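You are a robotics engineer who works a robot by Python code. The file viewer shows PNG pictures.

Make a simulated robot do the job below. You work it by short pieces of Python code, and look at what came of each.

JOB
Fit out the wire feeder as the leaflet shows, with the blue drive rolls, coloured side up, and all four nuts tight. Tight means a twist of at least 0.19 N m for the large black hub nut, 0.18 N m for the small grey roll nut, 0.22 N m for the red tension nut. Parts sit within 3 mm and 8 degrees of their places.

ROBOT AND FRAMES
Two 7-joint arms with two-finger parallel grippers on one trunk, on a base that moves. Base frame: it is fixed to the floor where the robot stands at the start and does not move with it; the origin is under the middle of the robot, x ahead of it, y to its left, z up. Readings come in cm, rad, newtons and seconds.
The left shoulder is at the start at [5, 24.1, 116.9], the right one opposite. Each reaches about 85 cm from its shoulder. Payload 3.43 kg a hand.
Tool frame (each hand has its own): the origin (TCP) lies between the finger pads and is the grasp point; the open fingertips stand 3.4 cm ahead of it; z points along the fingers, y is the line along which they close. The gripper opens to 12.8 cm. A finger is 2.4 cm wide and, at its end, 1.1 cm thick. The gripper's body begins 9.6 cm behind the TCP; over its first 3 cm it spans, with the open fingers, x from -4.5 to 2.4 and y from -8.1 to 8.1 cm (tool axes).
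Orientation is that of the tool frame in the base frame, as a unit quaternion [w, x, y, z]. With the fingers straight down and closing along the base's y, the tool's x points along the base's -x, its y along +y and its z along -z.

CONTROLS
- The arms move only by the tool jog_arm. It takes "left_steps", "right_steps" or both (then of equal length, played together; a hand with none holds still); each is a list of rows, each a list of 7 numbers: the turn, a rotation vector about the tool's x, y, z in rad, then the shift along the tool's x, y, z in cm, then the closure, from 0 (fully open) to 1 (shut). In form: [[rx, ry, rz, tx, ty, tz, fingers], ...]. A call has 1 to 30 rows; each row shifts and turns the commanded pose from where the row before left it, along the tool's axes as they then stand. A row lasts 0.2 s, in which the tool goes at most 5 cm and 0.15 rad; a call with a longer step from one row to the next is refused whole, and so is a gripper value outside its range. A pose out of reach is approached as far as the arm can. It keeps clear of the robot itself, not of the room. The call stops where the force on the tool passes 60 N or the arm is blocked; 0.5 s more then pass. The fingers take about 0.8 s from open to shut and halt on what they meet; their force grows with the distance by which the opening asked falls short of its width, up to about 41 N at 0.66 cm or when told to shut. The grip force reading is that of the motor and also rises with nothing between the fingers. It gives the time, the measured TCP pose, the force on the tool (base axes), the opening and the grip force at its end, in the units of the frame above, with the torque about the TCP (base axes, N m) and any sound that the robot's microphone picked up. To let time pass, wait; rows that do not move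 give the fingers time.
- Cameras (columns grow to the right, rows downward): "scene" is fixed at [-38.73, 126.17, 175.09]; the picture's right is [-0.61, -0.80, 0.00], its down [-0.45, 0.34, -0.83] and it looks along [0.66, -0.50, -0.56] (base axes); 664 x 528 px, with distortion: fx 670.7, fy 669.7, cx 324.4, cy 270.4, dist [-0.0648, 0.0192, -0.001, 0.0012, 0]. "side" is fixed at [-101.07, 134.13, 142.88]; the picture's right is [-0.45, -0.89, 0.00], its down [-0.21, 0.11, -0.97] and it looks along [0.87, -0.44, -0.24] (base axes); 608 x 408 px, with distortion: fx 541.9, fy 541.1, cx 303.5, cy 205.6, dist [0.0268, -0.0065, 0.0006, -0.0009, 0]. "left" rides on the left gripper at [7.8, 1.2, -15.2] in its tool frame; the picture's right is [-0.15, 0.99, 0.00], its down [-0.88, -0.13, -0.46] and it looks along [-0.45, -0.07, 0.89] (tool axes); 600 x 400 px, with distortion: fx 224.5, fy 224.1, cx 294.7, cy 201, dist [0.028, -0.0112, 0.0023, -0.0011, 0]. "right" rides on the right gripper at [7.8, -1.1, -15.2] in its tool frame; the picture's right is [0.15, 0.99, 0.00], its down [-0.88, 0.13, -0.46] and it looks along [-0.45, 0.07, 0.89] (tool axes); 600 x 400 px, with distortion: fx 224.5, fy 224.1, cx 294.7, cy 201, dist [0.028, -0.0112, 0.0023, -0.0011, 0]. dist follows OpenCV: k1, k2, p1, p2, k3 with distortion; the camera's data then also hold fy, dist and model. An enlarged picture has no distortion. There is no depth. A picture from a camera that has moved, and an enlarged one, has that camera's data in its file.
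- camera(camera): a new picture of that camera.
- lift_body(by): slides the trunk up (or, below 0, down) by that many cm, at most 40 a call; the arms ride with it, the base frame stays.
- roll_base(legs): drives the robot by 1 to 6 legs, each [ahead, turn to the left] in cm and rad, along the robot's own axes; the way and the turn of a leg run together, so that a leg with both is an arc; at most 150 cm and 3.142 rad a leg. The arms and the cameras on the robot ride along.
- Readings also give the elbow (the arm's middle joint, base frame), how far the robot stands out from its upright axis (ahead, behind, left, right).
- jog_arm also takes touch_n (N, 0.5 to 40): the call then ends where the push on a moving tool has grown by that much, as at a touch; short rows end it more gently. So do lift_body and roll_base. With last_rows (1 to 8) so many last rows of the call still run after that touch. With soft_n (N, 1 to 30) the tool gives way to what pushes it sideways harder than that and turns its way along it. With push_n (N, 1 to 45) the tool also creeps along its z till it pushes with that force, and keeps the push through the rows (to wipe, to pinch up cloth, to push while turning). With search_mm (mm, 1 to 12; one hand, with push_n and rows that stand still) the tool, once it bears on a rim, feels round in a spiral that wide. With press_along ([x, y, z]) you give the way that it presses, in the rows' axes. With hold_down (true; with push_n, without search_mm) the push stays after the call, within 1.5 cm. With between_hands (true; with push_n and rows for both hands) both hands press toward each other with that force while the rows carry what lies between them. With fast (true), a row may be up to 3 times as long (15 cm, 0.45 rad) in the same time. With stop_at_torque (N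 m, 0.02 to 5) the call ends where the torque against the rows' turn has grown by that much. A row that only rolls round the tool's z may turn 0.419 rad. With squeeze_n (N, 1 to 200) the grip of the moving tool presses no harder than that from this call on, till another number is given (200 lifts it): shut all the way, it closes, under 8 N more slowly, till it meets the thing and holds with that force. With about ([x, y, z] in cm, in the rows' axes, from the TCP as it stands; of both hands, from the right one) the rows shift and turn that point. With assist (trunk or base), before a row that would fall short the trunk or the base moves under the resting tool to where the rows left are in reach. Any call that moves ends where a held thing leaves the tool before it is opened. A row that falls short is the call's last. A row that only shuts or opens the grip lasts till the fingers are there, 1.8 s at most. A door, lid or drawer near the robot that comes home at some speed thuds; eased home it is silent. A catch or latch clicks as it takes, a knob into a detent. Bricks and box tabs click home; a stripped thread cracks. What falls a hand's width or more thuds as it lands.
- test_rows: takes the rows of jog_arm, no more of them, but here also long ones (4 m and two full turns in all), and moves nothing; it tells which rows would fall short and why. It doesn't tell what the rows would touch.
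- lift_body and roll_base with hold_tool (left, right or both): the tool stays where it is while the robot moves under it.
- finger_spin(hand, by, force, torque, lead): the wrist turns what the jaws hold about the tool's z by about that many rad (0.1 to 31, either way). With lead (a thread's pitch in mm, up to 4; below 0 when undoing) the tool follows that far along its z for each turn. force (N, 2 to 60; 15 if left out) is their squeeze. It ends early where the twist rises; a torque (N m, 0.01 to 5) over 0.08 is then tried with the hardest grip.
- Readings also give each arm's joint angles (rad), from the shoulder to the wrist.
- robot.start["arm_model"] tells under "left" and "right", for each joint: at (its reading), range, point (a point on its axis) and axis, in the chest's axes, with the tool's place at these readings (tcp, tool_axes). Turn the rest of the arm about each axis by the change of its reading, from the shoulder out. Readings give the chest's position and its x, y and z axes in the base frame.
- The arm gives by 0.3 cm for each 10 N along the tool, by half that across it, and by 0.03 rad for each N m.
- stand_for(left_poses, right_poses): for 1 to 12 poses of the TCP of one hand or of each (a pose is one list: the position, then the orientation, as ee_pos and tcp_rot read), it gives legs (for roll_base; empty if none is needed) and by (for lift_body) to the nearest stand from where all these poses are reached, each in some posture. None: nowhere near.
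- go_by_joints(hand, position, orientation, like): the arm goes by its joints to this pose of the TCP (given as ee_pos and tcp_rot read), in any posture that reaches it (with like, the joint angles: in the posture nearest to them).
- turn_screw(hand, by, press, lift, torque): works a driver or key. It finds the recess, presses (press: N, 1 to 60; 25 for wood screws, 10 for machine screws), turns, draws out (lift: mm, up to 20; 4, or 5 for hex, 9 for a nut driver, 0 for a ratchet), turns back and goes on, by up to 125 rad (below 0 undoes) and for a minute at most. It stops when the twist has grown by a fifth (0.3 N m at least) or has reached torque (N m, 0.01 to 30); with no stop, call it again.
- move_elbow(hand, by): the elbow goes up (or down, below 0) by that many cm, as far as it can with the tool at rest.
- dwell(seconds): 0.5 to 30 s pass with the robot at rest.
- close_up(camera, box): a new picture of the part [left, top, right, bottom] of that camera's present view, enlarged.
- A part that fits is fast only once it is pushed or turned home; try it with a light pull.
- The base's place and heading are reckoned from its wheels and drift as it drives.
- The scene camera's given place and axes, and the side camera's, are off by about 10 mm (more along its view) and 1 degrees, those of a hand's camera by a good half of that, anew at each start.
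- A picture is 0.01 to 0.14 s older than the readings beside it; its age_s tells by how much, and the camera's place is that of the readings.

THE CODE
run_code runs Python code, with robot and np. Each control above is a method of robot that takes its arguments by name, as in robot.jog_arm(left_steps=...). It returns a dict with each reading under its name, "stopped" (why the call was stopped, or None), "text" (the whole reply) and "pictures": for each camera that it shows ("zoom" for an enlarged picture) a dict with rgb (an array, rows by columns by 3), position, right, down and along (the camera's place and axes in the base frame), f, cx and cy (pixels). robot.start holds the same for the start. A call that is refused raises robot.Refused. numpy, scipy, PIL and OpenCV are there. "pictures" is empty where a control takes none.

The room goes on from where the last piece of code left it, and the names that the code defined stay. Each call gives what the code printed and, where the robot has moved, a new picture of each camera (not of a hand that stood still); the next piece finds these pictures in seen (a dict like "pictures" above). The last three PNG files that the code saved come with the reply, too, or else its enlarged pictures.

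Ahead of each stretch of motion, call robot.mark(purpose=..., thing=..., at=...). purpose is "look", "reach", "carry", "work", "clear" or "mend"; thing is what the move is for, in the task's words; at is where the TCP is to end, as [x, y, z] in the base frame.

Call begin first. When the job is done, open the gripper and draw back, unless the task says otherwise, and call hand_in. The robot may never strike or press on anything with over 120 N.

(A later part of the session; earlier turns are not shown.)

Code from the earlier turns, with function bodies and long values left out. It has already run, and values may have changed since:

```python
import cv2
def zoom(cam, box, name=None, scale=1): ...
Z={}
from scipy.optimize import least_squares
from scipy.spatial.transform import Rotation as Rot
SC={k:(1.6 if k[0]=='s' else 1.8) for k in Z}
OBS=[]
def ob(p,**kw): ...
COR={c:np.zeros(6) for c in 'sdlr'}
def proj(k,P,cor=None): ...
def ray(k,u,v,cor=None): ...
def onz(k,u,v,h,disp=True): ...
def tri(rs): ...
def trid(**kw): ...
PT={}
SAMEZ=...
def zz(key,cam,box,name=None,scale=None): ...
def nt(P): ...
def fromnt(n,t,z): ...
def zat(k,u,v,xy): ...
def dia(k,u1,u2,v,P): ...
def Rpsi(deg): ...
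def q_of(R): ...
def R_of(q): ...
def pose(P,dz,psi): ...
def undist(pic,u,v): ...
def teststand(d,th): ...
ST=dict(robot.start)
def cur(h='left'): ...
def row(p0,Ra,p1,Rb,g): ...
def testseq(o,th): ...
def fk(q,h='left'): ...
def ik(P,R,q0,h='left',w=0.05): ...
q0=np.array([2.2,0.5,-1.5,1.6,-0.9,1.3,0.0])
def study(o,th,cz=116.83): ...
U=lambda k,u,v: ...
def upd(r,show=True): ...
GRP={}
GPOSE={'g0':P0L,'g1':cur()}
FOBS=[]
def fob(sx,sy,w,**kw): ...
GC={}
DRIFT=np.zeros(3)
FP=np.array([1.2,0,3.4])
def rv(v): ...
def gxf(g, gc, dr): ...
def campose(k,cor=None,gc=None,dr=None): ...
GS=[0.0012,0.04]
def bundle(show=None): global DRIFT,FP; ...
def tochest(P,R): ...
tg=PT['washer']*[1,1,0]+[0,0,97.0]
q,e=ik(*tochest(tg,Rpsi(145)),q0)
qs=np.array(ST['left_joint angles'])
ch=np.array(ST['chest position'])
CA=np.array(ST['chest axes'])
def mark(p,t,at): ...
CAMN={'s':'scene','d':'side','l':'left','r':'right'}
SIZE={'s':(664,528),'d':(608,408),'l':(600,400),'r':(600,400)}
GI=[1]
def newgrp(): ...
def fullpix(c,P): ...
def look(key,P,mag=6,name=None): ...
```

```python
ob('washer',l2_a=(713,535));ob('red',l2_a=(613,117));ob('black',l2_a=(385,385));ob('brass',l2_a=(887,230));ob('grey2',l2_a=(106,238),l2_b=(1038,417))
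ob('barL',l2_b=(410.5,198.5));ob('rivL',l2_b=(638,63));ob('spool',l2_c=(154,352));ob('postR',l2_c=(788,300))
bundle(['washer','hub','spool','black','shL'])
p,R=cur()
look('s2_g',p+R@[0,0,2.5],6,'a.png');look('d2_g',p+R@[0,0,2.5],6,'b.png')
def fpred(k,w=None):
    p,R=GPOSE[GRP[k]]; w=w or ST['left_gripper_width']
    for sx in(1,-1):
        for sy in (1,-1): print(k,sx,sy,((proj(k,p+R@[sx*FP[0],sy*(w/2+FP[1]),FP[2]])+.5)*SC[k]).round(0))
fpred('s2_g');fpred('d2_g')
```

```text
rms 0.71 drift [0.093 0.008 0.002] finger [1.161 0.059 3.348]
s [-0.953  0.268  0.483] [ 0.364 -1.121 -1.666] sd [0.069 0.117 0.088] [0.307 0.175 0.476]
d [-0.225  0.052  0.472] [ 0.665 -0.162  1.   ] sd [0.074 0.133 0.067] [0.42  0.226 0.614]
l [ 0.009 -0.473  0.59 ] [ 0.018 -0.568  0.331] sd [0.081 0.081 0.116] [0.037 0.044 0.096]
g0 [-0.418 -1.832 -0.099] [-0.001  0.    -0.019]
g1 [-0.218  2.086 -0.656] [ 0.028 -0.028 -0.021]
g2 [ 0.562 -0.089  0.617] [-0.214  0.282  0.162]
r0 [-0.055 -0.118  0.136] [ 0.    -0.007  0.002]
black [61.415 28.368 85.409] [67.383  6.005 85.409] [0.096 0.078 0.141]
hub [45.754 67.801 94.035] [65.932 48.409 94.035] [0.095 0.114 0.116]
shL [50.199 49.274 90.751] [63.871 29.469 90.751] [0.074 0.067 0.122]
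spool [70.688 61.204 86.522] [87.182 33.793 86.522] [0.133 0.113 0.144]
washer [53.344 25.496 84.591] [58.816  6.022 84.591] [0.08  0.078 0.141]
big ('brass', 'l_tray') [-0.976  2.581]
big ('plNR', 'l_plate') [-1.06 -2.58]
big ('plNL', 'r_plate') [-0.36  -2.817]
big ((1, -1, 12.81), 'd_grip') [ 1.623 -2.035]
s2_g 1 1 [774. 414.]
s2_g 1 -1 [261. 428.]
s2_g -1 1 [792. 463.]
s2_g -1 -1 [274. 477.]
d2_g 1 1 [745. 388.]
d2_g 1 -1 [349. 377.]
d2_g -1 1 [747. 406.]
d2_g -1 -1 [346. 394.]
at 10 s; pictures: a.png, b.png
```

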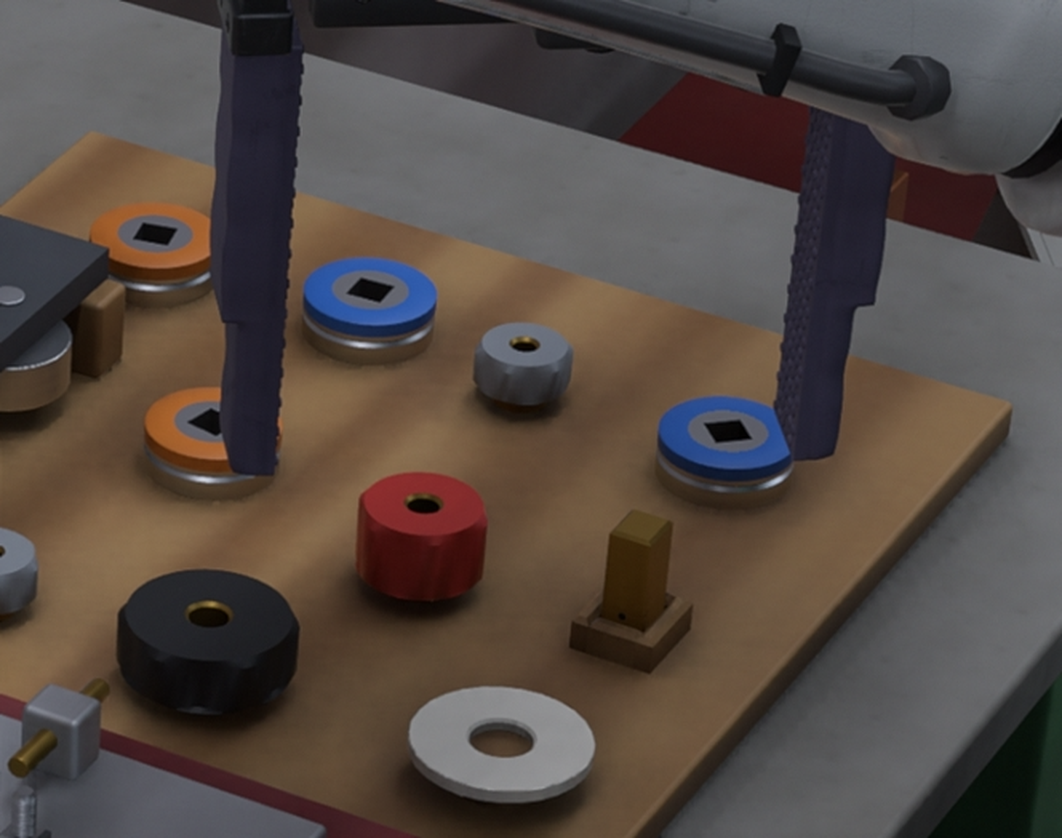

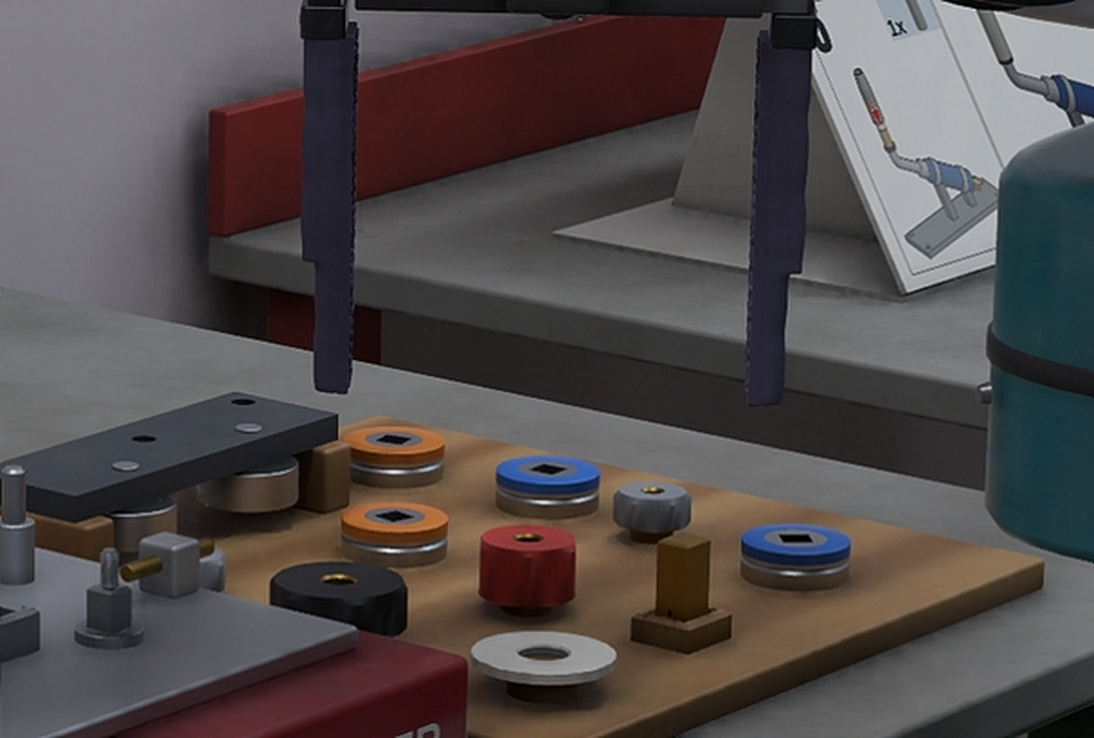

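```python
fob(-1,-1,12.81,s2_g=(275,475),d2_g=(348,393.5)); fob(-1,1,12.81,s2_g=(792,461),d2_g=(748,406))
FP=np.r_[FP[:3],0.]; FPS=np.array([0.1,0.05,0.05,0.5])
def fpt(sx,sy,w,fp=None):
    fp=FP if fp is None else fp
    return np.array([sx*fp[0]+fp[3],sy*(w/2+fp[1]),fp[2]])
def bundle(show=None,gshow=99):
    global DRIFT,FP
    names=sorted({o[0] for o in OBS}); gs=sorted({GRP[o[1]] for o in OBS if o[1] in GRP and o[1][0] in 'lr'}|{GRP[o[3]] for o in FOBS},key=lambda g:(g[0]=='g',int(g[1:])))
    P0=np.array([PT[n] if n in PT else tri([ray(k,u,v) for p,k,u,v in OBS if p==n]) for n in names])
    ng=len(gs); o1=31+6*ng; idx={n:i for i,n in enumerate(names)}
    byk={}
    for p,k,u,v in OBS: byk.setdefault(k,[]).append((idx[p],u,v))
    byk={k:np.array(v) for k,v in byk.items()}
    lab=[(names[int(i)],k) for k,a in byk.items() for i in a[:,0]]+[(o[:3],o[3]) for o in FOBS]
    def un(x): return {c:x[6*i:6*i+6] for i,c in enumerate('sdlr')},x[24:27],x[27:31],dict(zip(gs,x[31:o1].reshape(-1,6))),x[o1:].reshape(-1,3)
    def res(x):
        cor,dr,fp,gc,P=un(x); r=[]; cp={}
        def one(k,X,uv,e):
            if k not in cp: cp[k]=campose(k,cor,gc,dr)
            c,R,z=cp[k]; q=(X-c)@R; s=np.hypot(0.5,e*z['f']/q[:,2])
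            d=((z['f']*q[:,:2]/q[:,2:]+[z['cx'],z['cy']]-uv)/s[:,None]).ravel()
            return d/(1+(d/3)**2)**.25
        for k,a in byk.items(): r.append(one(k,P[a[:,0].astype(int)],a[:,1:],0.012))
        for sx,sy,w,k,u,v in FOBS:
            A,b=gxf(GRP[k],gc,dr); p,R=GPOSE[GRP[k]]
            r.append(one(k,(A@(p+R@fpt(sx,sy,w,fp))+b)[None],np.array([[u,v]]),0.035))
        for c in 'sdlr':
            s=1.2 if c in 'sd' else .55
            r+=[cor[c][:3]/(0.0175*s*.7),cor[c][3:]/(s*.7)]
        r+=[dr/[1,1,0.02],(fp-[1.2,0,3.4,0])/FPS]
        for g in gs: r+=[gc[g][:3]/GS[0],gc[g][3:]/GS[1]] if g not in LOOSE else [gc[g][:3]/0.005,gc[g][3:]/0.3]
        for g in SAMEZ: r.append([(P[idx[n]][2]-P[idx[g[0]]][2])/0.02 for n in g[1:]])
        return np.concatenate(r)
    x0=np.r_[np.concatenate([COR[c] for c in 'sdlr']),DRIFT,FP,np.concatenate([GC.get(g,np.zeros(6)) for g in gs]),P0.ravel()]
    s=least_squares(res,x0,x_scale='jac',max_nfev=15)
    cor,DRIFT,FP,gc,P=un(s.x); COR.update(cor); GC.update(gc); PT.update(dict(zip(names,P)))
    r=res(s.x); sd=np.sqrt(np.diag(np.linalg.inv(s.jac.T@s.jac)))
    print('chi2',round(2*s.cost,1),'rms',np.sqrt(np.mean(r[:2*len(lab)]**2)).round(2),'drift',DRIFT,'finger',FP,sd[27:31])
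    for i,c in enumerate('sdl'): print(c,np.degrees(cor[c][:3]),cor[c][3:],'sd',np.degrees(sd[6*i:6*i+3]),sd[6*i+3:6*i+6])
    for g in gs[-gshow:]: print(g,gc[g][:3]*1000,gc[g][3:])
    for i,n in enumerate(names):
        if show is None or n in show: print(n,P[i],nt(P[i]),sd[o1+3*i:o1+3+3*i])
    for i,l in enumerate(lab):
        if np.hypot(*r[2*i:2*i+2])>2.7: print('big',l,r[2*i:2*i+2])
def fpred(k,w=None):
    p,R=GPOSE[GRP[k]]; w=w or ST['left_gripper_width']
    for sx in(1,-1):
        for sy in (1,-1): print(k,sx,sy,((proj(k,p+R@fpt(sx,sy,w))+.5)*SC[k]).round(0))
LOOSE=[]
bundle(['washer','hub','shL'])
FPS[3]=0.02; LOOSE=['g0','g1','r0']
bundle(['washer','hub','shL'])
for s_ in (robot.start,ST):
    ch=np.array(s_['chest position']);CA=np.array(s_['chest axes']);p,R,_=fk(s_['left_joint angles']); print(ch+CA.T@p-np.array(s_['left_ee_pos']))
```

```text
chi2 166.7 rms 0.72 drift [-0.094 -0.028  0.002] finger [ 1.163  0.073  3.401 -0.14 ] [0.014 0.02  0.049 0.045]
s [-0.95   0.369  0.488] [-0.072 -0.983 -2.364] sd [0.061 0.103 0.078] [0.284 0.16  0.285]
d [-0.27   0.154  0.417] [ 0.179 -0.14   0.045] sd [0.065 0.116 0.061] [0.381 0.206 0.358]
l [ 0.035 -0.504  0.643] [ 0.012 -0.461  0.334] sd [0.069 0.073 0.104] [0.035 0.057 0.074]
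r0 [-0.064 -0.16   0.071] [-0.    -0.005  0.001]
g0 [-0.585 -2.021 -0.008] [ 0.     0.005 -0.005]
g1 [-0.442  1.916 -0.882] [-0.006 -0.047 -0.02 ]
g2 [ 0.167 -0.12   0.422] [0.009 0.045 0.02 ]
hub [45.903 67.981 93.792] [66.133 48.529 93.792] [0.08  0.076 0.071]
shL [50.355 49.32  90.49 ] [64.033 29.459 90.49 ] [0.05  0.049 0.071]
washer [53.483 25.371 84.303] [58.905  5.857 84.303] [0.043 0.045 0.077]
chi2 151.2 rms 0.71 drift [ 0.162 -0.228  0.001] finger [ 1.16   0.053  3.394 -0.004] [0.014 0.023 0.049 0.02 ]
s [-0.914  0.328  0.488] [ 0.191 -0.985 -1.574] sd [0.076 0.111 0.096] [0.318 0.208 0.443]
d [-0.228  0.115  0.426] [ 0.499 -0.005  0.972] sd [0.078 0.125 0.078] [0.422 0.254 0.539]
l [ 0.066 -0.456  0.588] [-0.012 -0.571  0.339] sd [0.116 0.11  0.11 ] [0.046 0.052 0.079]
r0 [-1.187 -2.259  1.07 ] [-0.028 -0.107 -0.046]
g0 [-1.504 -3.577 -0.214] [ 0.042  0.086 -0.166]
g1 [-0.545  1.59  -1.339] [ 0.263 -0.215 -0.154]
g2 [ 0.22  -0.168 -0.061] [-0.005  0.005  0.003]
hub [46.005 67.666 93.763] [66.122 48.197 93.763] [0.101 0.125 0.079]
shL [50.451 49.084 90.482] [64.044 29.205 90.482] [0.07  0.08  0.073]
washer [53.579 25.24  84.328] [58.951  5.702 84.328] [0.051 0.049 0.078]
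[-0.109 -0.067 -0.243]
[ 0.172 -0.115 -0.069]
at 10 s; pictures: none, as the robot has not moved
```

```python
def gof(w): return float(np.clip(1-w/12.8,0,1))
GRIP=[0.0]
def psi_of(R): return np.degrees(np.arctan2(-R[1,0],-R[0,0]))%360
def path_rows(wps,psi=None,w=None,vmax=3.5,blend=3.0,R1=None,rot=(0,1),wspan=(0,0.7),nmin=3,start=None):
    p0,Ra=start or cur(); pts=[p0]+[np.array(x,float) for x in wps]
    dense=[pts[0]]
    for i in range(1,len(pts)-1):
        a,b,c=pts[i-1:i+2]; la,lc=np.linalg.norm(a-b),np.linalg.norm(c-b)
        s=b+(a-b)/la*min(blend,la/2); e=b+(c-b)/lc*min(blend*1.5,lc/2) if i==1 else b+(c-b)/lc*min(blend,lc/2)
        dense+=[(1-t)**2*s+2*t*(1-t)*b+t*t*e for t in np.linspace(0,1,12)]
    dense.append(pts[-1]); dense=np.array(dense)
    L=np.r_[0,np.cumsum(np.linalg.norm(np.diff(dense,axis=0),axis=1))]+np.arange(len(dense))*1e-9
    Rb=R1 if R1 is not None else (Rpsi(psi) if psi is not None else Ra)
    dr=Rot.from_matrix(Ra.T@Rb).as_rotvec(); g0=GRIP[0]; g1=g0 if w is None else gof(w)
    for n in range(nmin,31):
        tt=(np.arange(n)+.5)/n; v=np.minimum(1,np.minimum(tt,1-tt)/0.25); s=np.r_[0,np.cumsum(v)]/v.sum()
        P=np.stack([np.interp(s*L[-1],L,dense[:,j]) for j in range(3)],1)
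        f=np.clip((s-rot[0])/(rot[1]-rot[0]),0,1); Rs=[Ra@rv(dr*x) for x in f]
        if np.linalg.norm(np.diff(P,axis=0),axis=1).max()<=vmax and np.diff(f).max()*np.linalg.norm(dr)<=0.145: break
    gg=g0+(g1-g0)*np.clip((s-wspan[0])/(wspan[1]-wspan[0]),0,1)
    return [row(P[i],Rs[i],P[i+1],Rs[i+1],float(np.clip(gg[i+1],0,1))) for i in range(n)]
SKIP=('right','trunk','stands','chest axes','left_elbow','left_tcp_rot','left_ee_pos')
def brief(r):
    upd(r,False); p,R=cur()
    print('; '.join(l.replace('left_','') for l in r['text'].split('\n') if not l.startswith(SKIP)))
    print('   TCP',p,'psi',psi_of(R).round(2),'lean mrad',(R[:2,2]*1000).round(1),'stopped:',r.get('stopped'))
    return r
def jog(rows,**kw):
    r=robot.jog_arm(left_steps=rows,**kw); GRIP[0]=rows[-1][6]; return brief(r)
def go(wps,test=True,kw={},**k):
    rows=path_rows(wps,**k)
    if test:
        t=robot.test_rows(left_steps=rows)['text']
        if 'every row is in reach' not in t: print('NOT MOVED:',t); raise RuntimeError(t)
    r=jog(rows,**kw); print('   err',cur()[0]-np.array(wps[-1]),len(rows),'rows'); return r
tg=np.array([53.55,25.28,87.1])
mark('reach','white washer',tg)
go([tg],psi=145,w=6.4,vmax=2.0,wspan=(0,0.55))
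newgrp();p,R=cur()
look('l3_a',PT['washer'],4,'a.png');look('s3_g',PT['washer'],6,'b.png');look('d3_g',PT['washer'],6,'c.png')
fpred('l3_a');fpred('s3_g');fpred('d3_g');print((proj('l3_a',PT['washer'])+.5)*1.8)
```

```text
clock: 11.7; force: [0.5, 0.1, 0.8]; wrist_torque: [0.0, 0.0, -0.01]; gripper_width: 6.42; finger_force: 0.0; joint angles: [1.721, 0.562, -1.958, 2.313, -1.684, 1.262, 0.789]; left joints allow a turn about the tool's z of: [3.665, -2.269]; robot x, y, heading: [29.69, 4.95, 0.341]; chest position: [29.99, 5.08, 116.88]
   TCP [53.73 25.   87.18] psi 145.09 lean mrad [-3.8  1.2] stopped: None
   err [ 0.18 -0.28  0.08] 7 rows
l3_a 1 1 [801. 190.]
l3_a 1 -1 [265. 270.]
l3_a -1 1 [817. 363.]
l3_a -1 -1 [308. 436.]
s3_g 1 1 [648. 406.]
s3_g 1 -1 [399. 414.]
s3_g -1 1 [664. 456.]
s3_g -1 -1 [413. 465.]
d3_g 1 1 [650. 378.]
d3_g 1 -1 [455. 371.]
d3_g -1 1 [651. 398.]
d3_g -1 -1 [454. 392.]
[538.914 355.475]
at 12 s; pictures: scene, left, side, a.png, b.png, c.png
```

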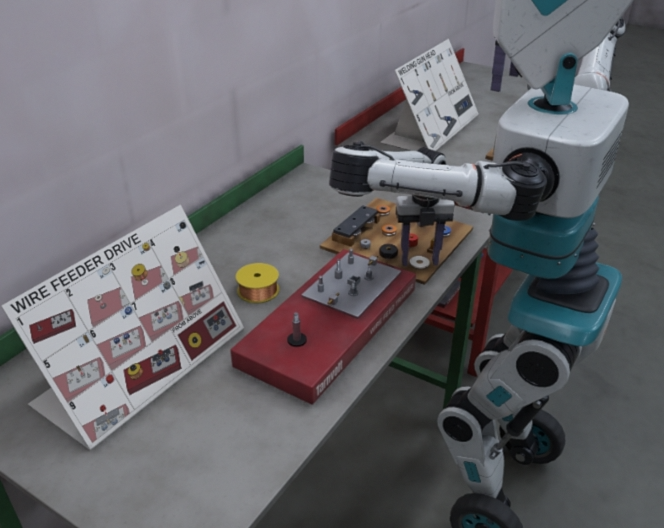

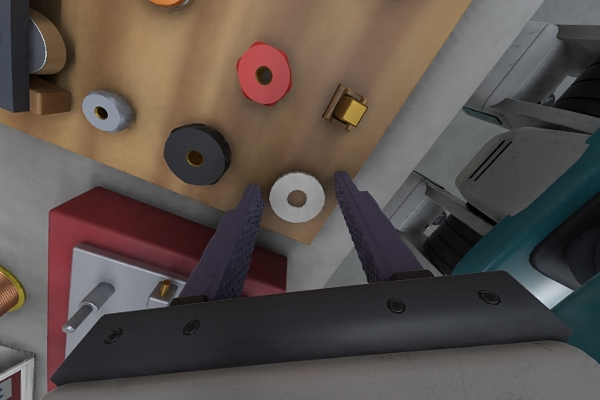

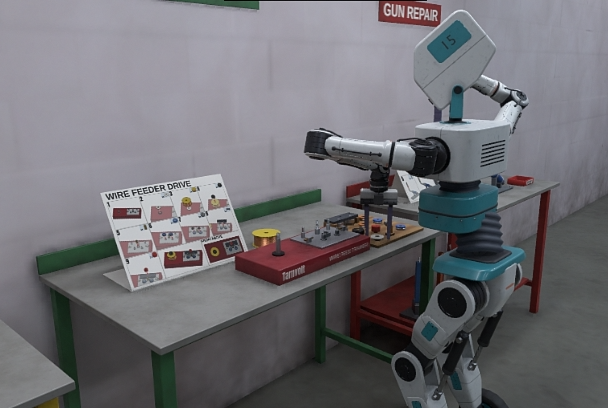

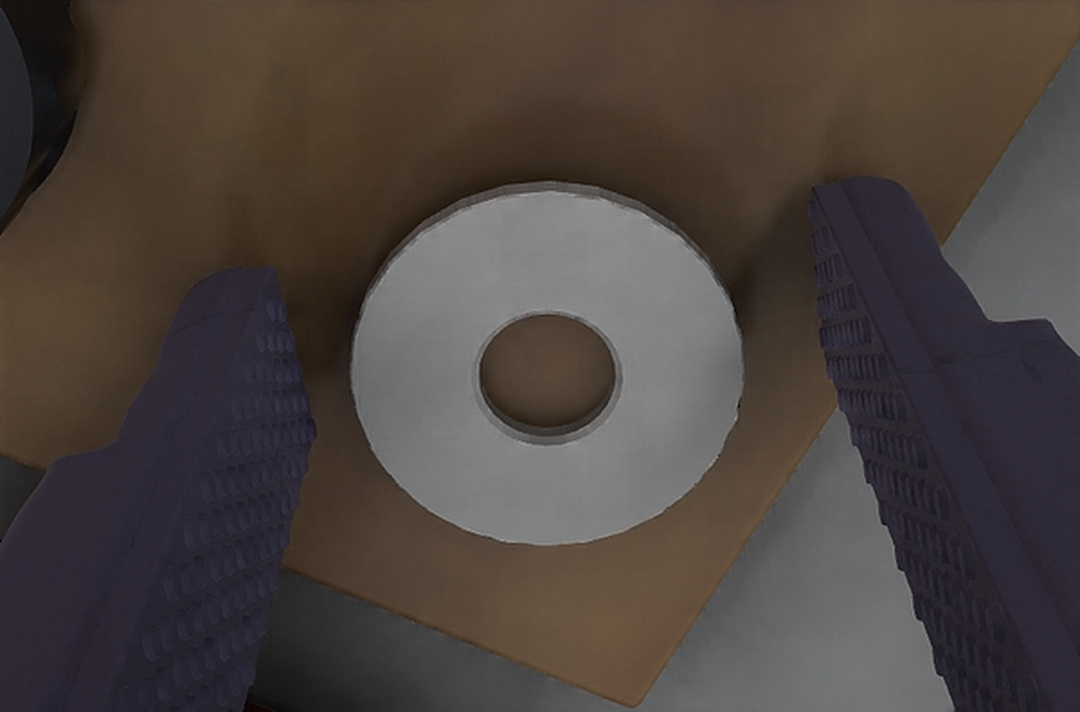

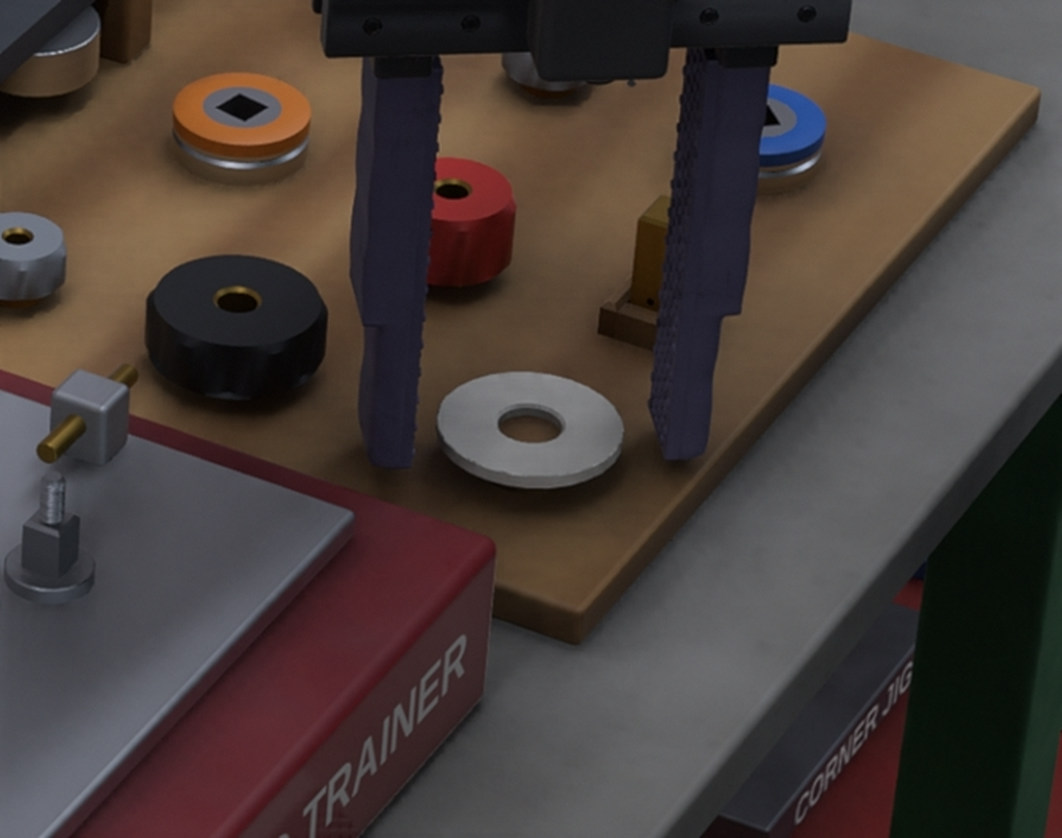

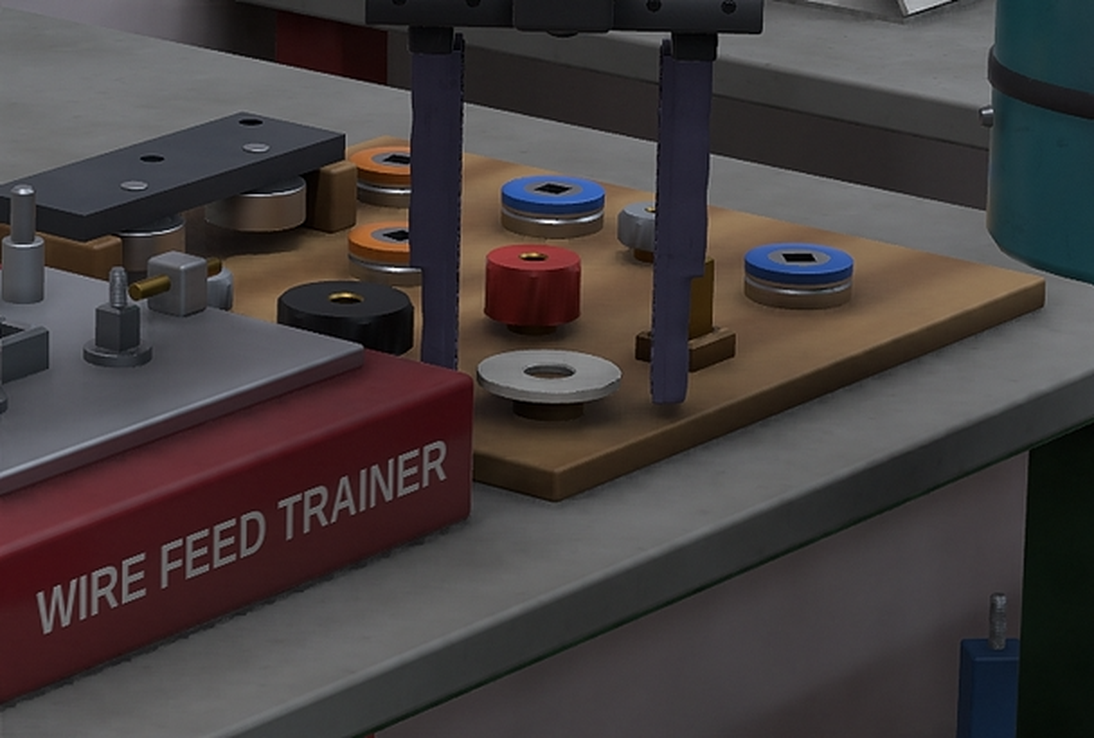

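```python
def rawcam(z):
    U_,_,Vt=np.linalg.svd(np.array([z['right'],z['down'],z['along']]).T); return np.array(z['position']),U_@Vt
for k in ['l_full','l_tray','l_hub','l1_plate','l1_tray','l1_hub','l1_spool','l2_a','l2_b','l2_c','l3_a']:
    p,R=GPOSE[GRP[k]]; c,Rc=rawcam(Z[k]); print(k,R.T@(c-p),Rot.from_matrix(R.T@Rc).as_rotvec()*1000,Z[k]['age_s'])
r=robot.camera(camera='left'); print(r['text'],list(r.keys())); p,R=cur()
for z in (r['pictures']['left'],seen['left']):
    c,Rc=rawcam(z); print(c,R.T@(c-p),Rot.from_matrix(R.T@Rc).as_rotvec()*1000)
```

```text
l_full [  7.67   1.   -15.04] [-349.02  -404.991 1682.238] 0.032
l_tray [  7.67   1.   -15.04] [-349.02  -404.991 1682.238] 0.032
l_hub [  7.67   1.   -15.04] [-349.02  -404.991 1682.238] 0.032
l1_plate [  7.696   0.971 -15.306] [-348.694 -403.953 1680.706] 0.018
l1_tray [  7.696   0.971 -15.306] [-348.694 -403.953 1680.706] 0.018
l1_hub [  7.696   0.971 -15.306] [-348.694 -403.953 1680.706] 0.018
l1_spool [  7.696   0.971 -15.306] [-348.694 -403.953 1680.706] 0.018
l2_a [  8.142   1.148 -15.107] [-347.892 -404.139 1682.732] 0.047
l2_b [  8.142   1.148 -15.107] [-347.892 -404.139 1682.732] 0.047
l2_c [  8.142   1.148 -15.107] [-347.892 -404.139 1682.732] 0.047
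l3_a [  7.664   1.141 -15.178] [-347.797 -404.598 1682.291] 0.04
taken ['stopped', 'text', 'taken', 'pictures']
[ 59.42  19.66 102.33] [  7.664   1.141 -15.178] [-347.797 -404.598 1682.291]
[ 59.42  19.66 102.33] [  7.664   1.141 -15.178] [-347.797 -404.598 1682.291]
at 12 s; pictures: none, as the robot has not moved
```

```python
MC=np.array([7.8,1.15,-15.2]); MR=rv(np.array([-348.35,-404.42,1682.0])/1000)
RAW={}
def avgpose(p,R,z):
    c,Rc=rawcam(z); R2=Rc@MR.T; Rm=R@rv(Rot.from_matrix(R.T@R2).as_rotvec()/2)
    return (p+c-Rm@MC)/2,Rm
def fixcam(k):
    p,R=GPOSE[GRP[k]]; RAW.setdefault(k,Z[k]); z=dict(Z[k]); Rc=R@MR
    z.update(position=p+R@MC,right=Rc[:,0],down=Rc[:,1],along=Rc[:,2]); Z[k]=z
for g,k in [('g0','l_tray'),('g1','l1_tray'),('g2','l2_a'),('g3','l3_a')]: GPOSE[g]=avgpose(*GPOSE[g],Z[k]); print(g,GPOSE[g][0])
for k in list(GRP):
    if k[0]=='l': fixcam(k)
def newgrp():
    GI[0]+=1; g='g%d'%GI[0]; pic=robot.camera(camera='left')['pictures']['left']
    GPOSE[g]=avgpose(*cur(),pic); Z['l_tmp']=pic; GRP['l_tmp']=g; RAW.pop('l_tmp',None); fixcam('l_tmp'); print(g,'avg pose',GPOSE[g][0],'cmd',CMD[0]); return g
def fullpix(c,P):
    k='l_tmp' if c=='l' else c+'_full'
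    if c=='r': Z['r_tmp']=robot.camera(camera='right')['pictures']['right']; k='r_tmp'
    pic=Z[k]; p,R,_=campose(k); q=(np.asarray(P)-p)@R
    K=np.array([[pic['f'],0,pic['cx']],[0,pic['fy'],pic['cy']],[0,0,1]])
    return cv2.projectPoints(q[None],np.zeros(3),np.zeros(3),K,np.array(pic['dist'],float))[0].ravel()
def look(key,P,mag=6,name=None):
    c=key[0]; W,H=SIZE[c]; u,v=fullpix(c,P); w,h=W/mag,H/mag
    l=np.clip(u-w/2,0,W-w); t=np.clip(v-h/2,0,H-h)
    zz(key,CAMN[c],[l,t,l+w,t+h],name)
    if c!='r': GRP[key]='g%d'%GI[0]
    if c=='l': RAW.pop(key,None); fixcam(key)
    return key
CMD=[np.array([53.239,25.606,97.0])+np.array([53.55,25.28,87.1])-np.array([53.16,25.79,96.98]),Rpsi(145)]
ob('washer',l3_a=(548,377))
fob(1,1,6.42,l3_a=(812,186),s3_g=(649,406));fob(1,-1,6.42,l3_a=(273,267));fob(-1,-1,6.42,l3_a=(315,433),s3_g=(411,466));fob(-1,1,6.42,s3_g=(664,459),d3_g=(652,402))
GS=[0.0012,0.08];LOOSE=[];FPS[3]=0.05
bundle(['washer','hub','shL','black','spool'])
def vpose(g=None):
    g=g or 'g%d'%GI[0]; A,b=gxf(g,GC,DRIFT); p,R=GPOSE[g]; return A@p+b,A@R
p,R=vpose(); print(p,'washer in tool',R.T@(PT['washer']-p))
look('l3_b',(PT['red']+PT['brass'])/2,3.5,'a.png');look('l3_c',(PT['black']+PT['grey2'])/2,3.5,'b.png');look('l3_d',PT['postR'],6,'c.png')
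```

```text
g0 [ 25.408  27.345 120.461]
g1 [ 44.568  39.457 120.453]
g2 [53.303 25.693 96.932]
g3 [53.679 25.044 87.169]
chi2 109.0 rms 0.57 drift [ 0.16  -0.09   0.003] finger [ 1.167  0.071  3.398 -0.004] [0.012 0.015 0.049 0.039]
s [-0.923  0.264  0.45 ] [ 0.336 -1.    -1.778] sd [0.06  0.097 0.076] [0.273 0.163 0.299]
d [-0.195  0.033  0.47 ] [ 0.693 -0.018  0.788] sd [0.064 0.11  0.059] [0.366 0.207 0.372]
l [ 0.091 -0.45   0.54 ] [-0.119 -0.414  0.315] sd [0.068 0.069 0.097] [0.029 0.051 0.071]
r0 [-0.071 -0.198  0.088] [-0.008 -0.013  0.001]
g0 [-0.436 -0.735  0.015] [ 0.009  0.012 -0.018]
g1 [-0.032  0.843 -0.154] [-0.005  0.008 -0.042]
g2 [ 0.052  0.114 -0.095] [-0.03  -0.014  0.033]
g3 [-0.027 -0.077 -0.068] [0.039 0.013 0.01 ]
black [61.475 28.347 85.34 ] [67.432  5.965 85.34 ] [0.059 0.058 0.08 ]
hub [45.753 67.849 93.976] [65.947 48.455 93.976] [0.086 0.089 0.075]
shL [50.232 49.281 90.679] [63.905 29.464 90.679] [0.062 0.063 0.074]
spool [70.737 61.235 86.446] [87.239 33.806 86.446] [0.089 0.087 0.086]
washer [53.393 25.462 84.522] [58.851  5.973 84.522] [0.053 0.055 0.077]
[53.718 25.056 87.179] washer in tool [-0.489 -0.149  2.659]
at 12 s; pictures: a.png, b.png, c.png
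```

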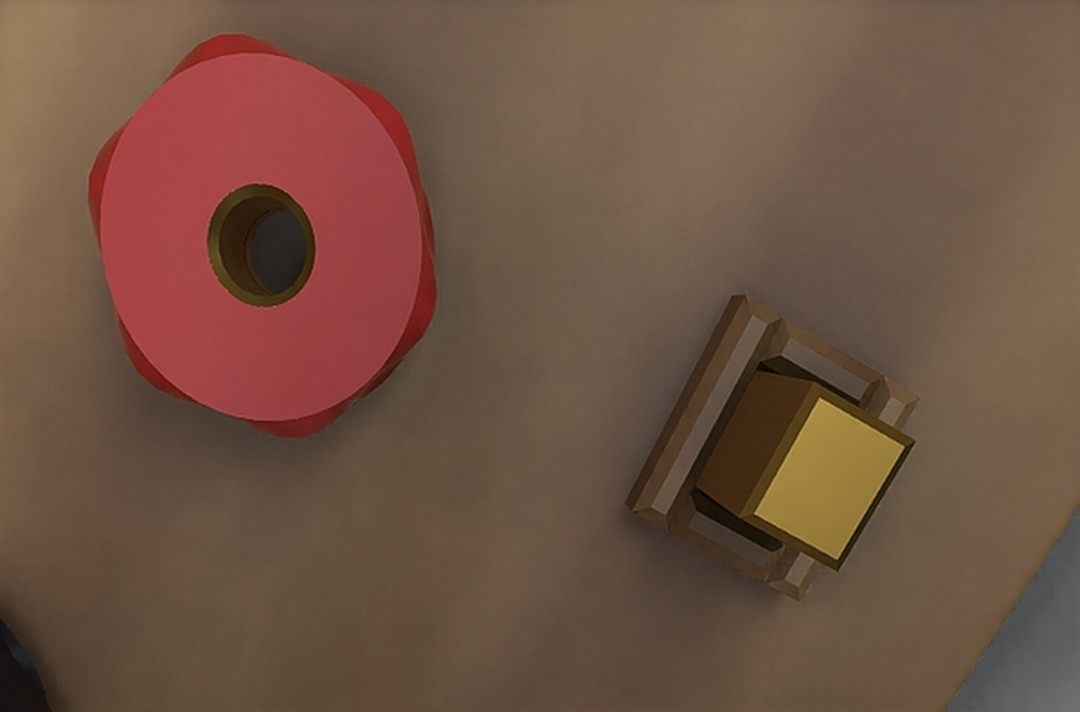

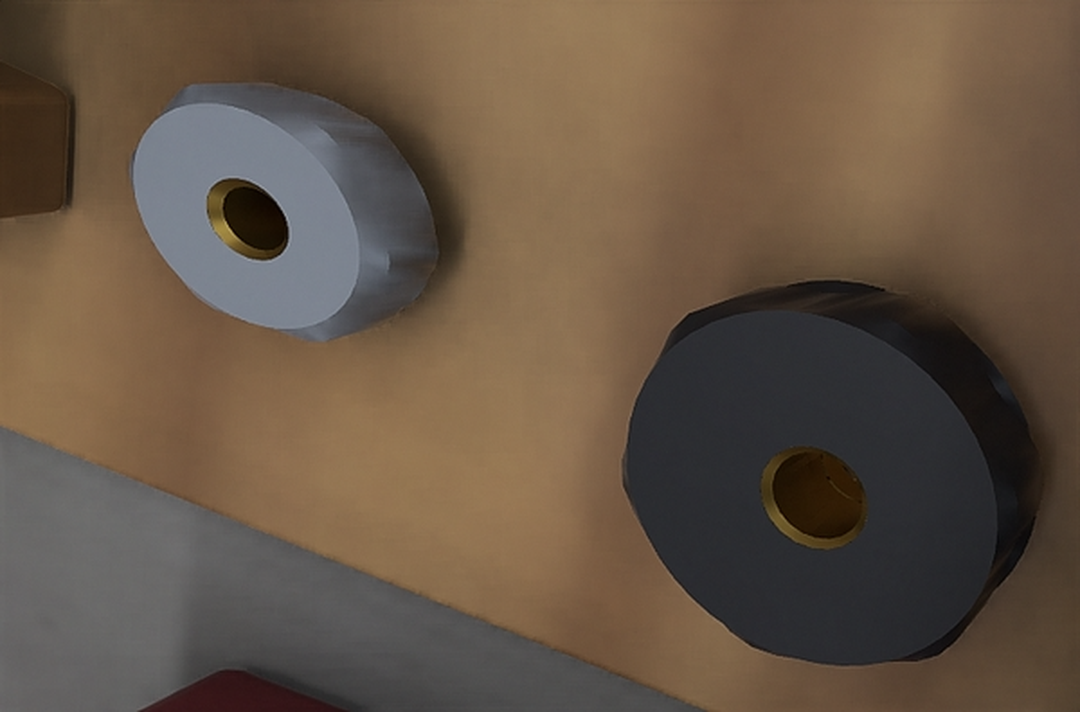

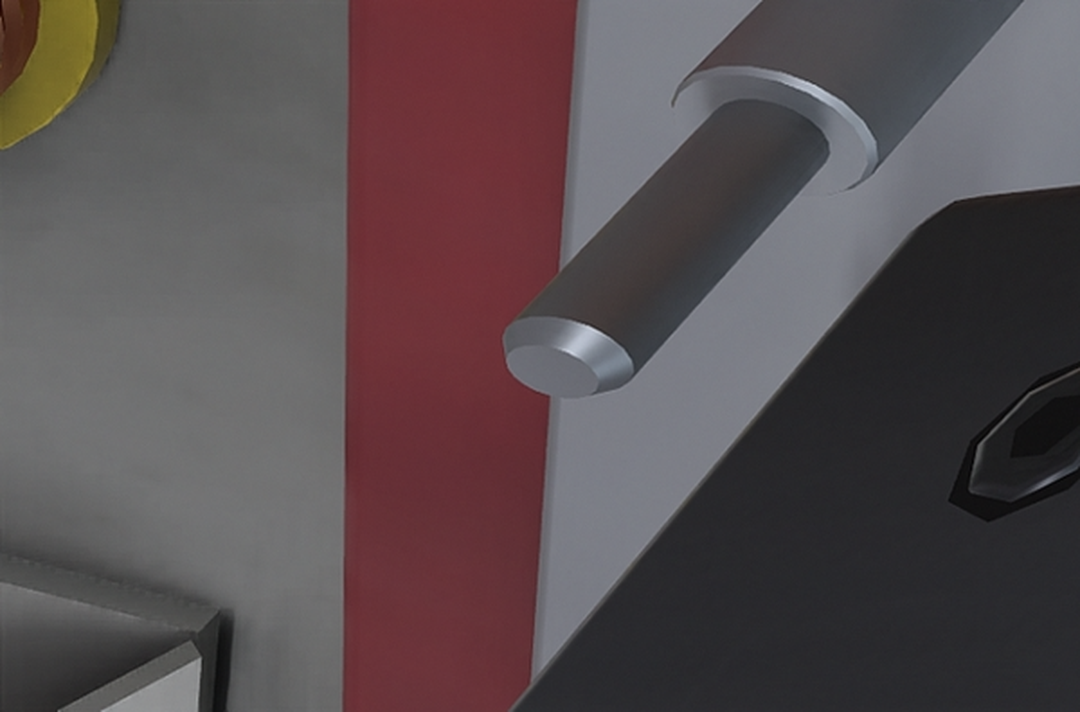

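```python
ob('red',l3_b=(261.5,245));ob('brass',l3_b=(830,479));ob('grey2',l3_c=(248,219.5));ob('black',l3_c=(814.5,498));ob('postR',l3_d=(553,371))
bundle(['washer','hub','shL','black','spool'])
def applyrows(rows):
    p,R=CMD
    for r_ in rows: p=p+R@np.array(r_[3:6]); R=R@rv(r_[:3])
    CMD[0],CMD[1]=p,R
def jog(rows,**kw):
    r=robot.jog_arm(left_steps=rows,**kw); GRIP[0]=rows[-1][6]; applyrows(rows); brief(r); print('   meas-cmd',cur()[0]-CMD[0],len(rows),'rows'); return r
def check(rows):
    t=robot.test_rows(left_steps=rows)['text']
    if 'every row is in reach' not in t: raise RuntimeError('NOT MOVED: '+t)
def go(wps,kw={},then=[],**k):
    rows=path_rows(wps,start=tuple(CMD),**k)+then; check(rows); return jog(rows,**kw)
def still(g,n=1): return [[0,0,0,0,0,0,float(g)] for _ in range(n)]
p,R=vpose(); d=PT['washer']-p; d[2]=0.05; print(d)
tg=CMD[0]+d
mark('reach','white washer',tg)
go([tg],w=5.8,nmin=2,then=still(1),kw=dict(squeeze_n=25))
newgrp()
look('l4_a',PT['washer'],4,'a.png');look('s4_g',PT['washer'],6,'b.png');
```

```text
chi2 115.8 rms 0.58 drift [ 0.169 -0.094  0.003] finger [ 1.166  0.068  3.398 -0.006] [0.012 0.014 0.049 0.039]
s [-0.973  0.251  0.452] [ 0.376 -1.135 -1.751] sd [0.053 0.096 0.075] [0.27  0.147 0.298]
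d [-0.247  0.02   0.474] [ 0.744 -0.185  0.828] sd [0.058 0.11  0.057] [0.363 0.188 0.37 ]
l [ 0.121 -0.432  0.555] [-0.129 -0.401  0.349] sd [0.061 0.067 0.096] [0.028 0.049 0.067]
r0 [-0.06  -0.18   0.085] [-0.008 -0.013  0.   ]
g0 [-0.44  -0.843  0.013] [ 0.009  0.012 -0.007]
g1 [-0.011  0.646 -0.131] [-0.003 -0.001 -0.035]
g2 [ 0.61  -0.101 -0.217] [-0.028 -0.021  0.038]
g3 [-0.98   0.025 -0.006] [ 0.034  0.031 -0.014]
black [61.467 28.354 85.334] [67.427  5.974 85.334] [0.057 0.057 0.078]
hub [45.76  67.831 93.99 ] [65.947 48.435 93.99 ] [0.085 0.089 0.074]
shL [50.234 49.273 90.683] [63.904 29.455 90.683] [0.062 0.063 0.073]
spool [70.736 61.226 86.438] [87.234 33.798 86.438] [0.088 0.087 0.085]
washer [53.392 25.471 84.516] [58.853  5.981 84.516] [0.053 0.054 0.077]
[-0.321  0.396  0.05 ]
clock: 13.0; force: [0.0, -0.5, 0.1]; wrist_torque: [-0.03, 0.02, 0.0]; gripper_width: 4.51; finger_force: 19.6; joint angles: [1.724, 0.586, -1.962, 2.33, -1.688, 1.264, 0.78]; left joints allow a turn about the tool's z of: [3.665, -2.269]; robot x, y, heading: [29.69, 4.95, 0.341]; chest position: [29.98, 5.09, 116.88]
   TCP [53.43 25.52 87.24] psi 144.98 lean mrad [-1.9  0.6] stopped: None
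   meas-cmd [0.122 0.028 0.07 ] 3 rows
g4 avg pose [53.462 25.525 87.246] cmd [53.308 25.492 87.17 ]
at 13 s; pictures: scene, left, side, a.png, b.png
```

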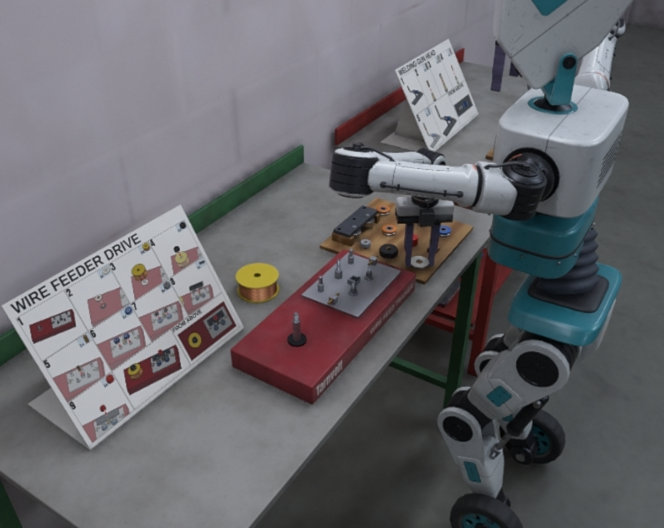

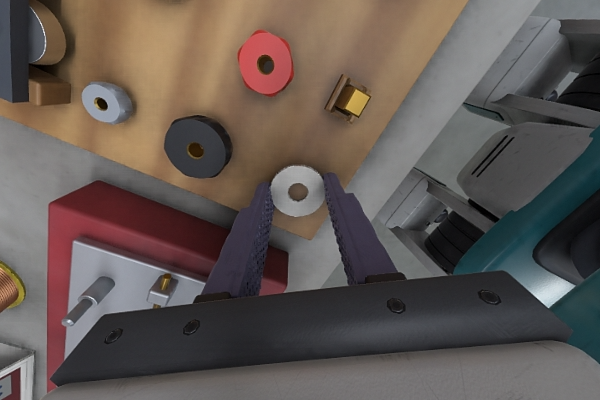

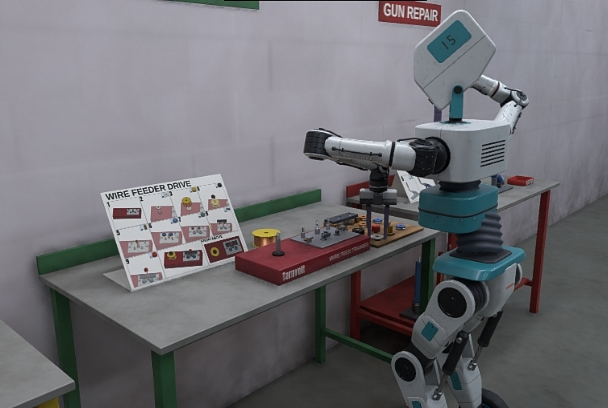

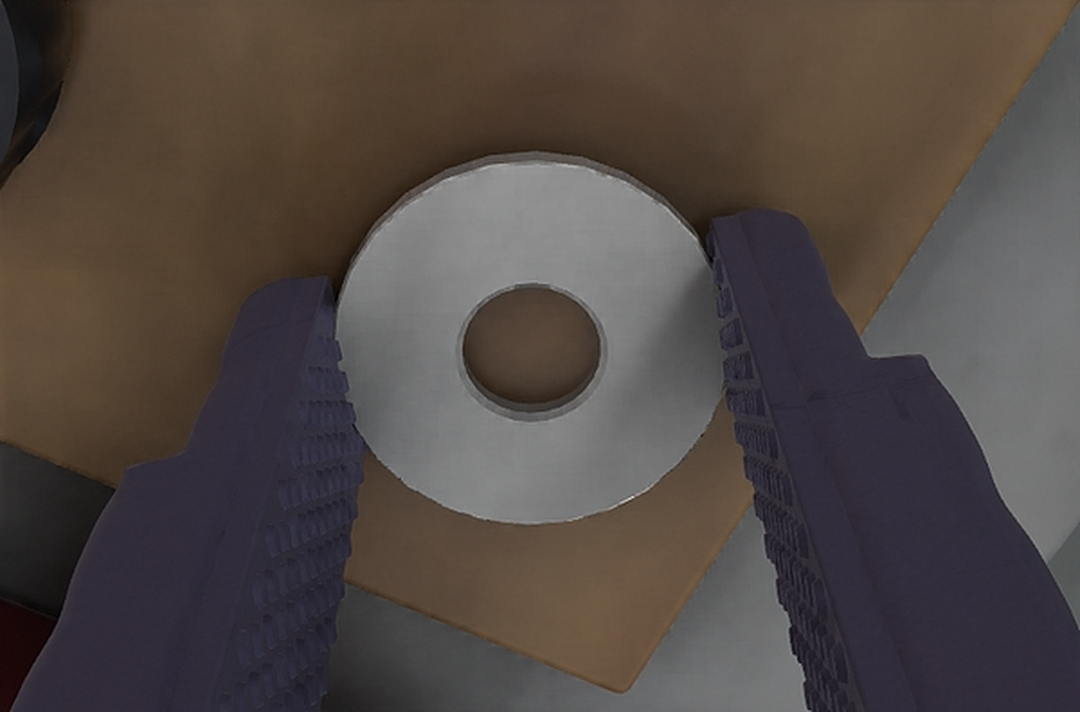

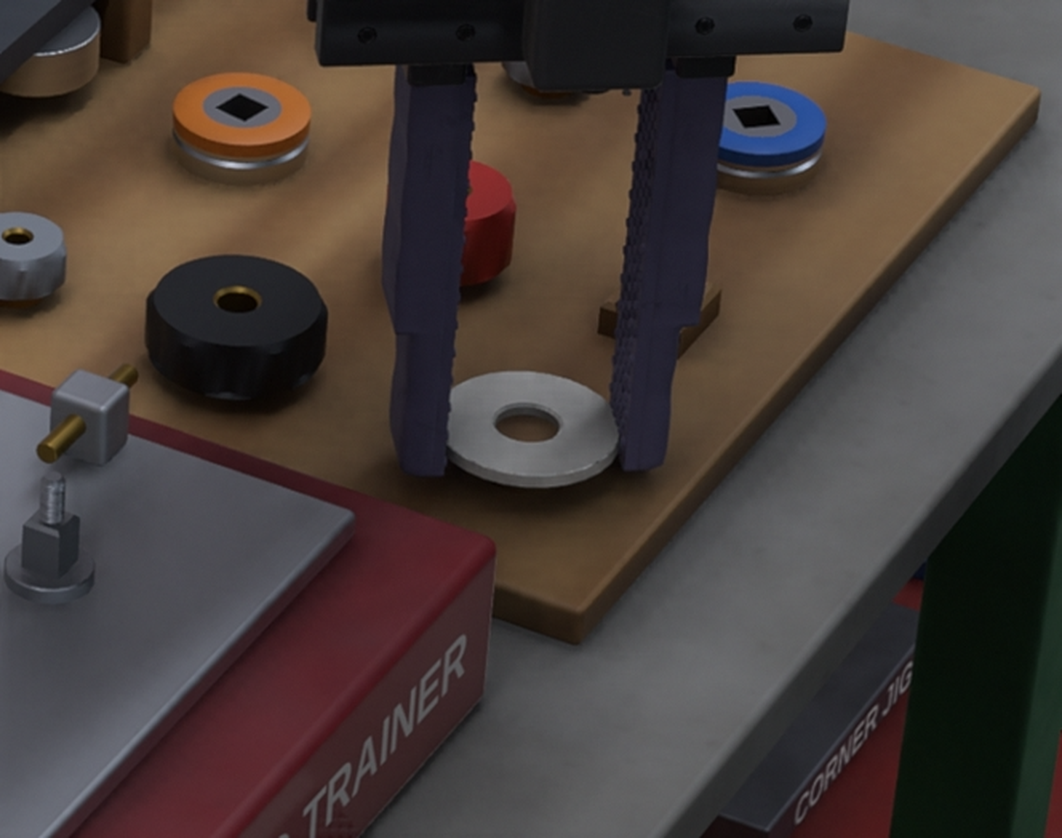

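```python
def intool(k,u,v,zt):
    p,R=vpose(GRP[k]); c,d=ray(k,u/SC[k]-.5,v/SC[k]-.5); c=R.T@(c-p); d=R.T@d; return c+d*(zt-c[2])/d[2]
print('washer in tool',intool('l4_a',532,352,2.71))
def at(P,z): return np.array([P[0],P[1],z])
tg=at(PT['hub'],97.6)-[0.08,0,0]
mark('carry','white washer',at(PT['hub'],90.6))
go([at(CMD[0],100),at(tg,100),tg],vmax=4.5,blend=5)
newgrp()
look('l5_a',PT['hub'],4,'a.png');look('s5_g',PT['hub'],6,'b.png');look('d5_g',PT['hub'],6,'c.png');
for k in('l5_a','s5_g','d5_g'): print((proj(k,PT['hub'])+.5)*SC[k])
```

```text
washer in tool [0.086 0.003 2.71 ]
clock: 16.9; force: [-0.4, -0.6, -0.3]; wrist_torque: [0.01, -0.01, 0.0]; gripper_width: 4.49; finger_force: 24.2; joint angles: [1.82, 1.593, -1.684, 1.705, -1.56, 1.707, -0.843]; left joints allow a turn about the tool's z of: [2.094, -3.84]; robot x, y, heading: [29.69, 4.95, 0.341]; chest position: [30.05, 5.06, 116.88]
   TCP [45.74 68.03 97.51] psi 144.98 lean mrad [-1.9  0.6] stopped: None
   meas-cmd [ 0.06   0.199 -0.09 ] 17 rows
g5 avg pose [45.715 67.993 97.478] cmd [45.68  67.831 97.6  ]
[538.957 356.088]
[531.284 414.273]
[550.902 367.623]
at 17 s; pictures: scene, left, side, a.png, b.png, c.png
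```

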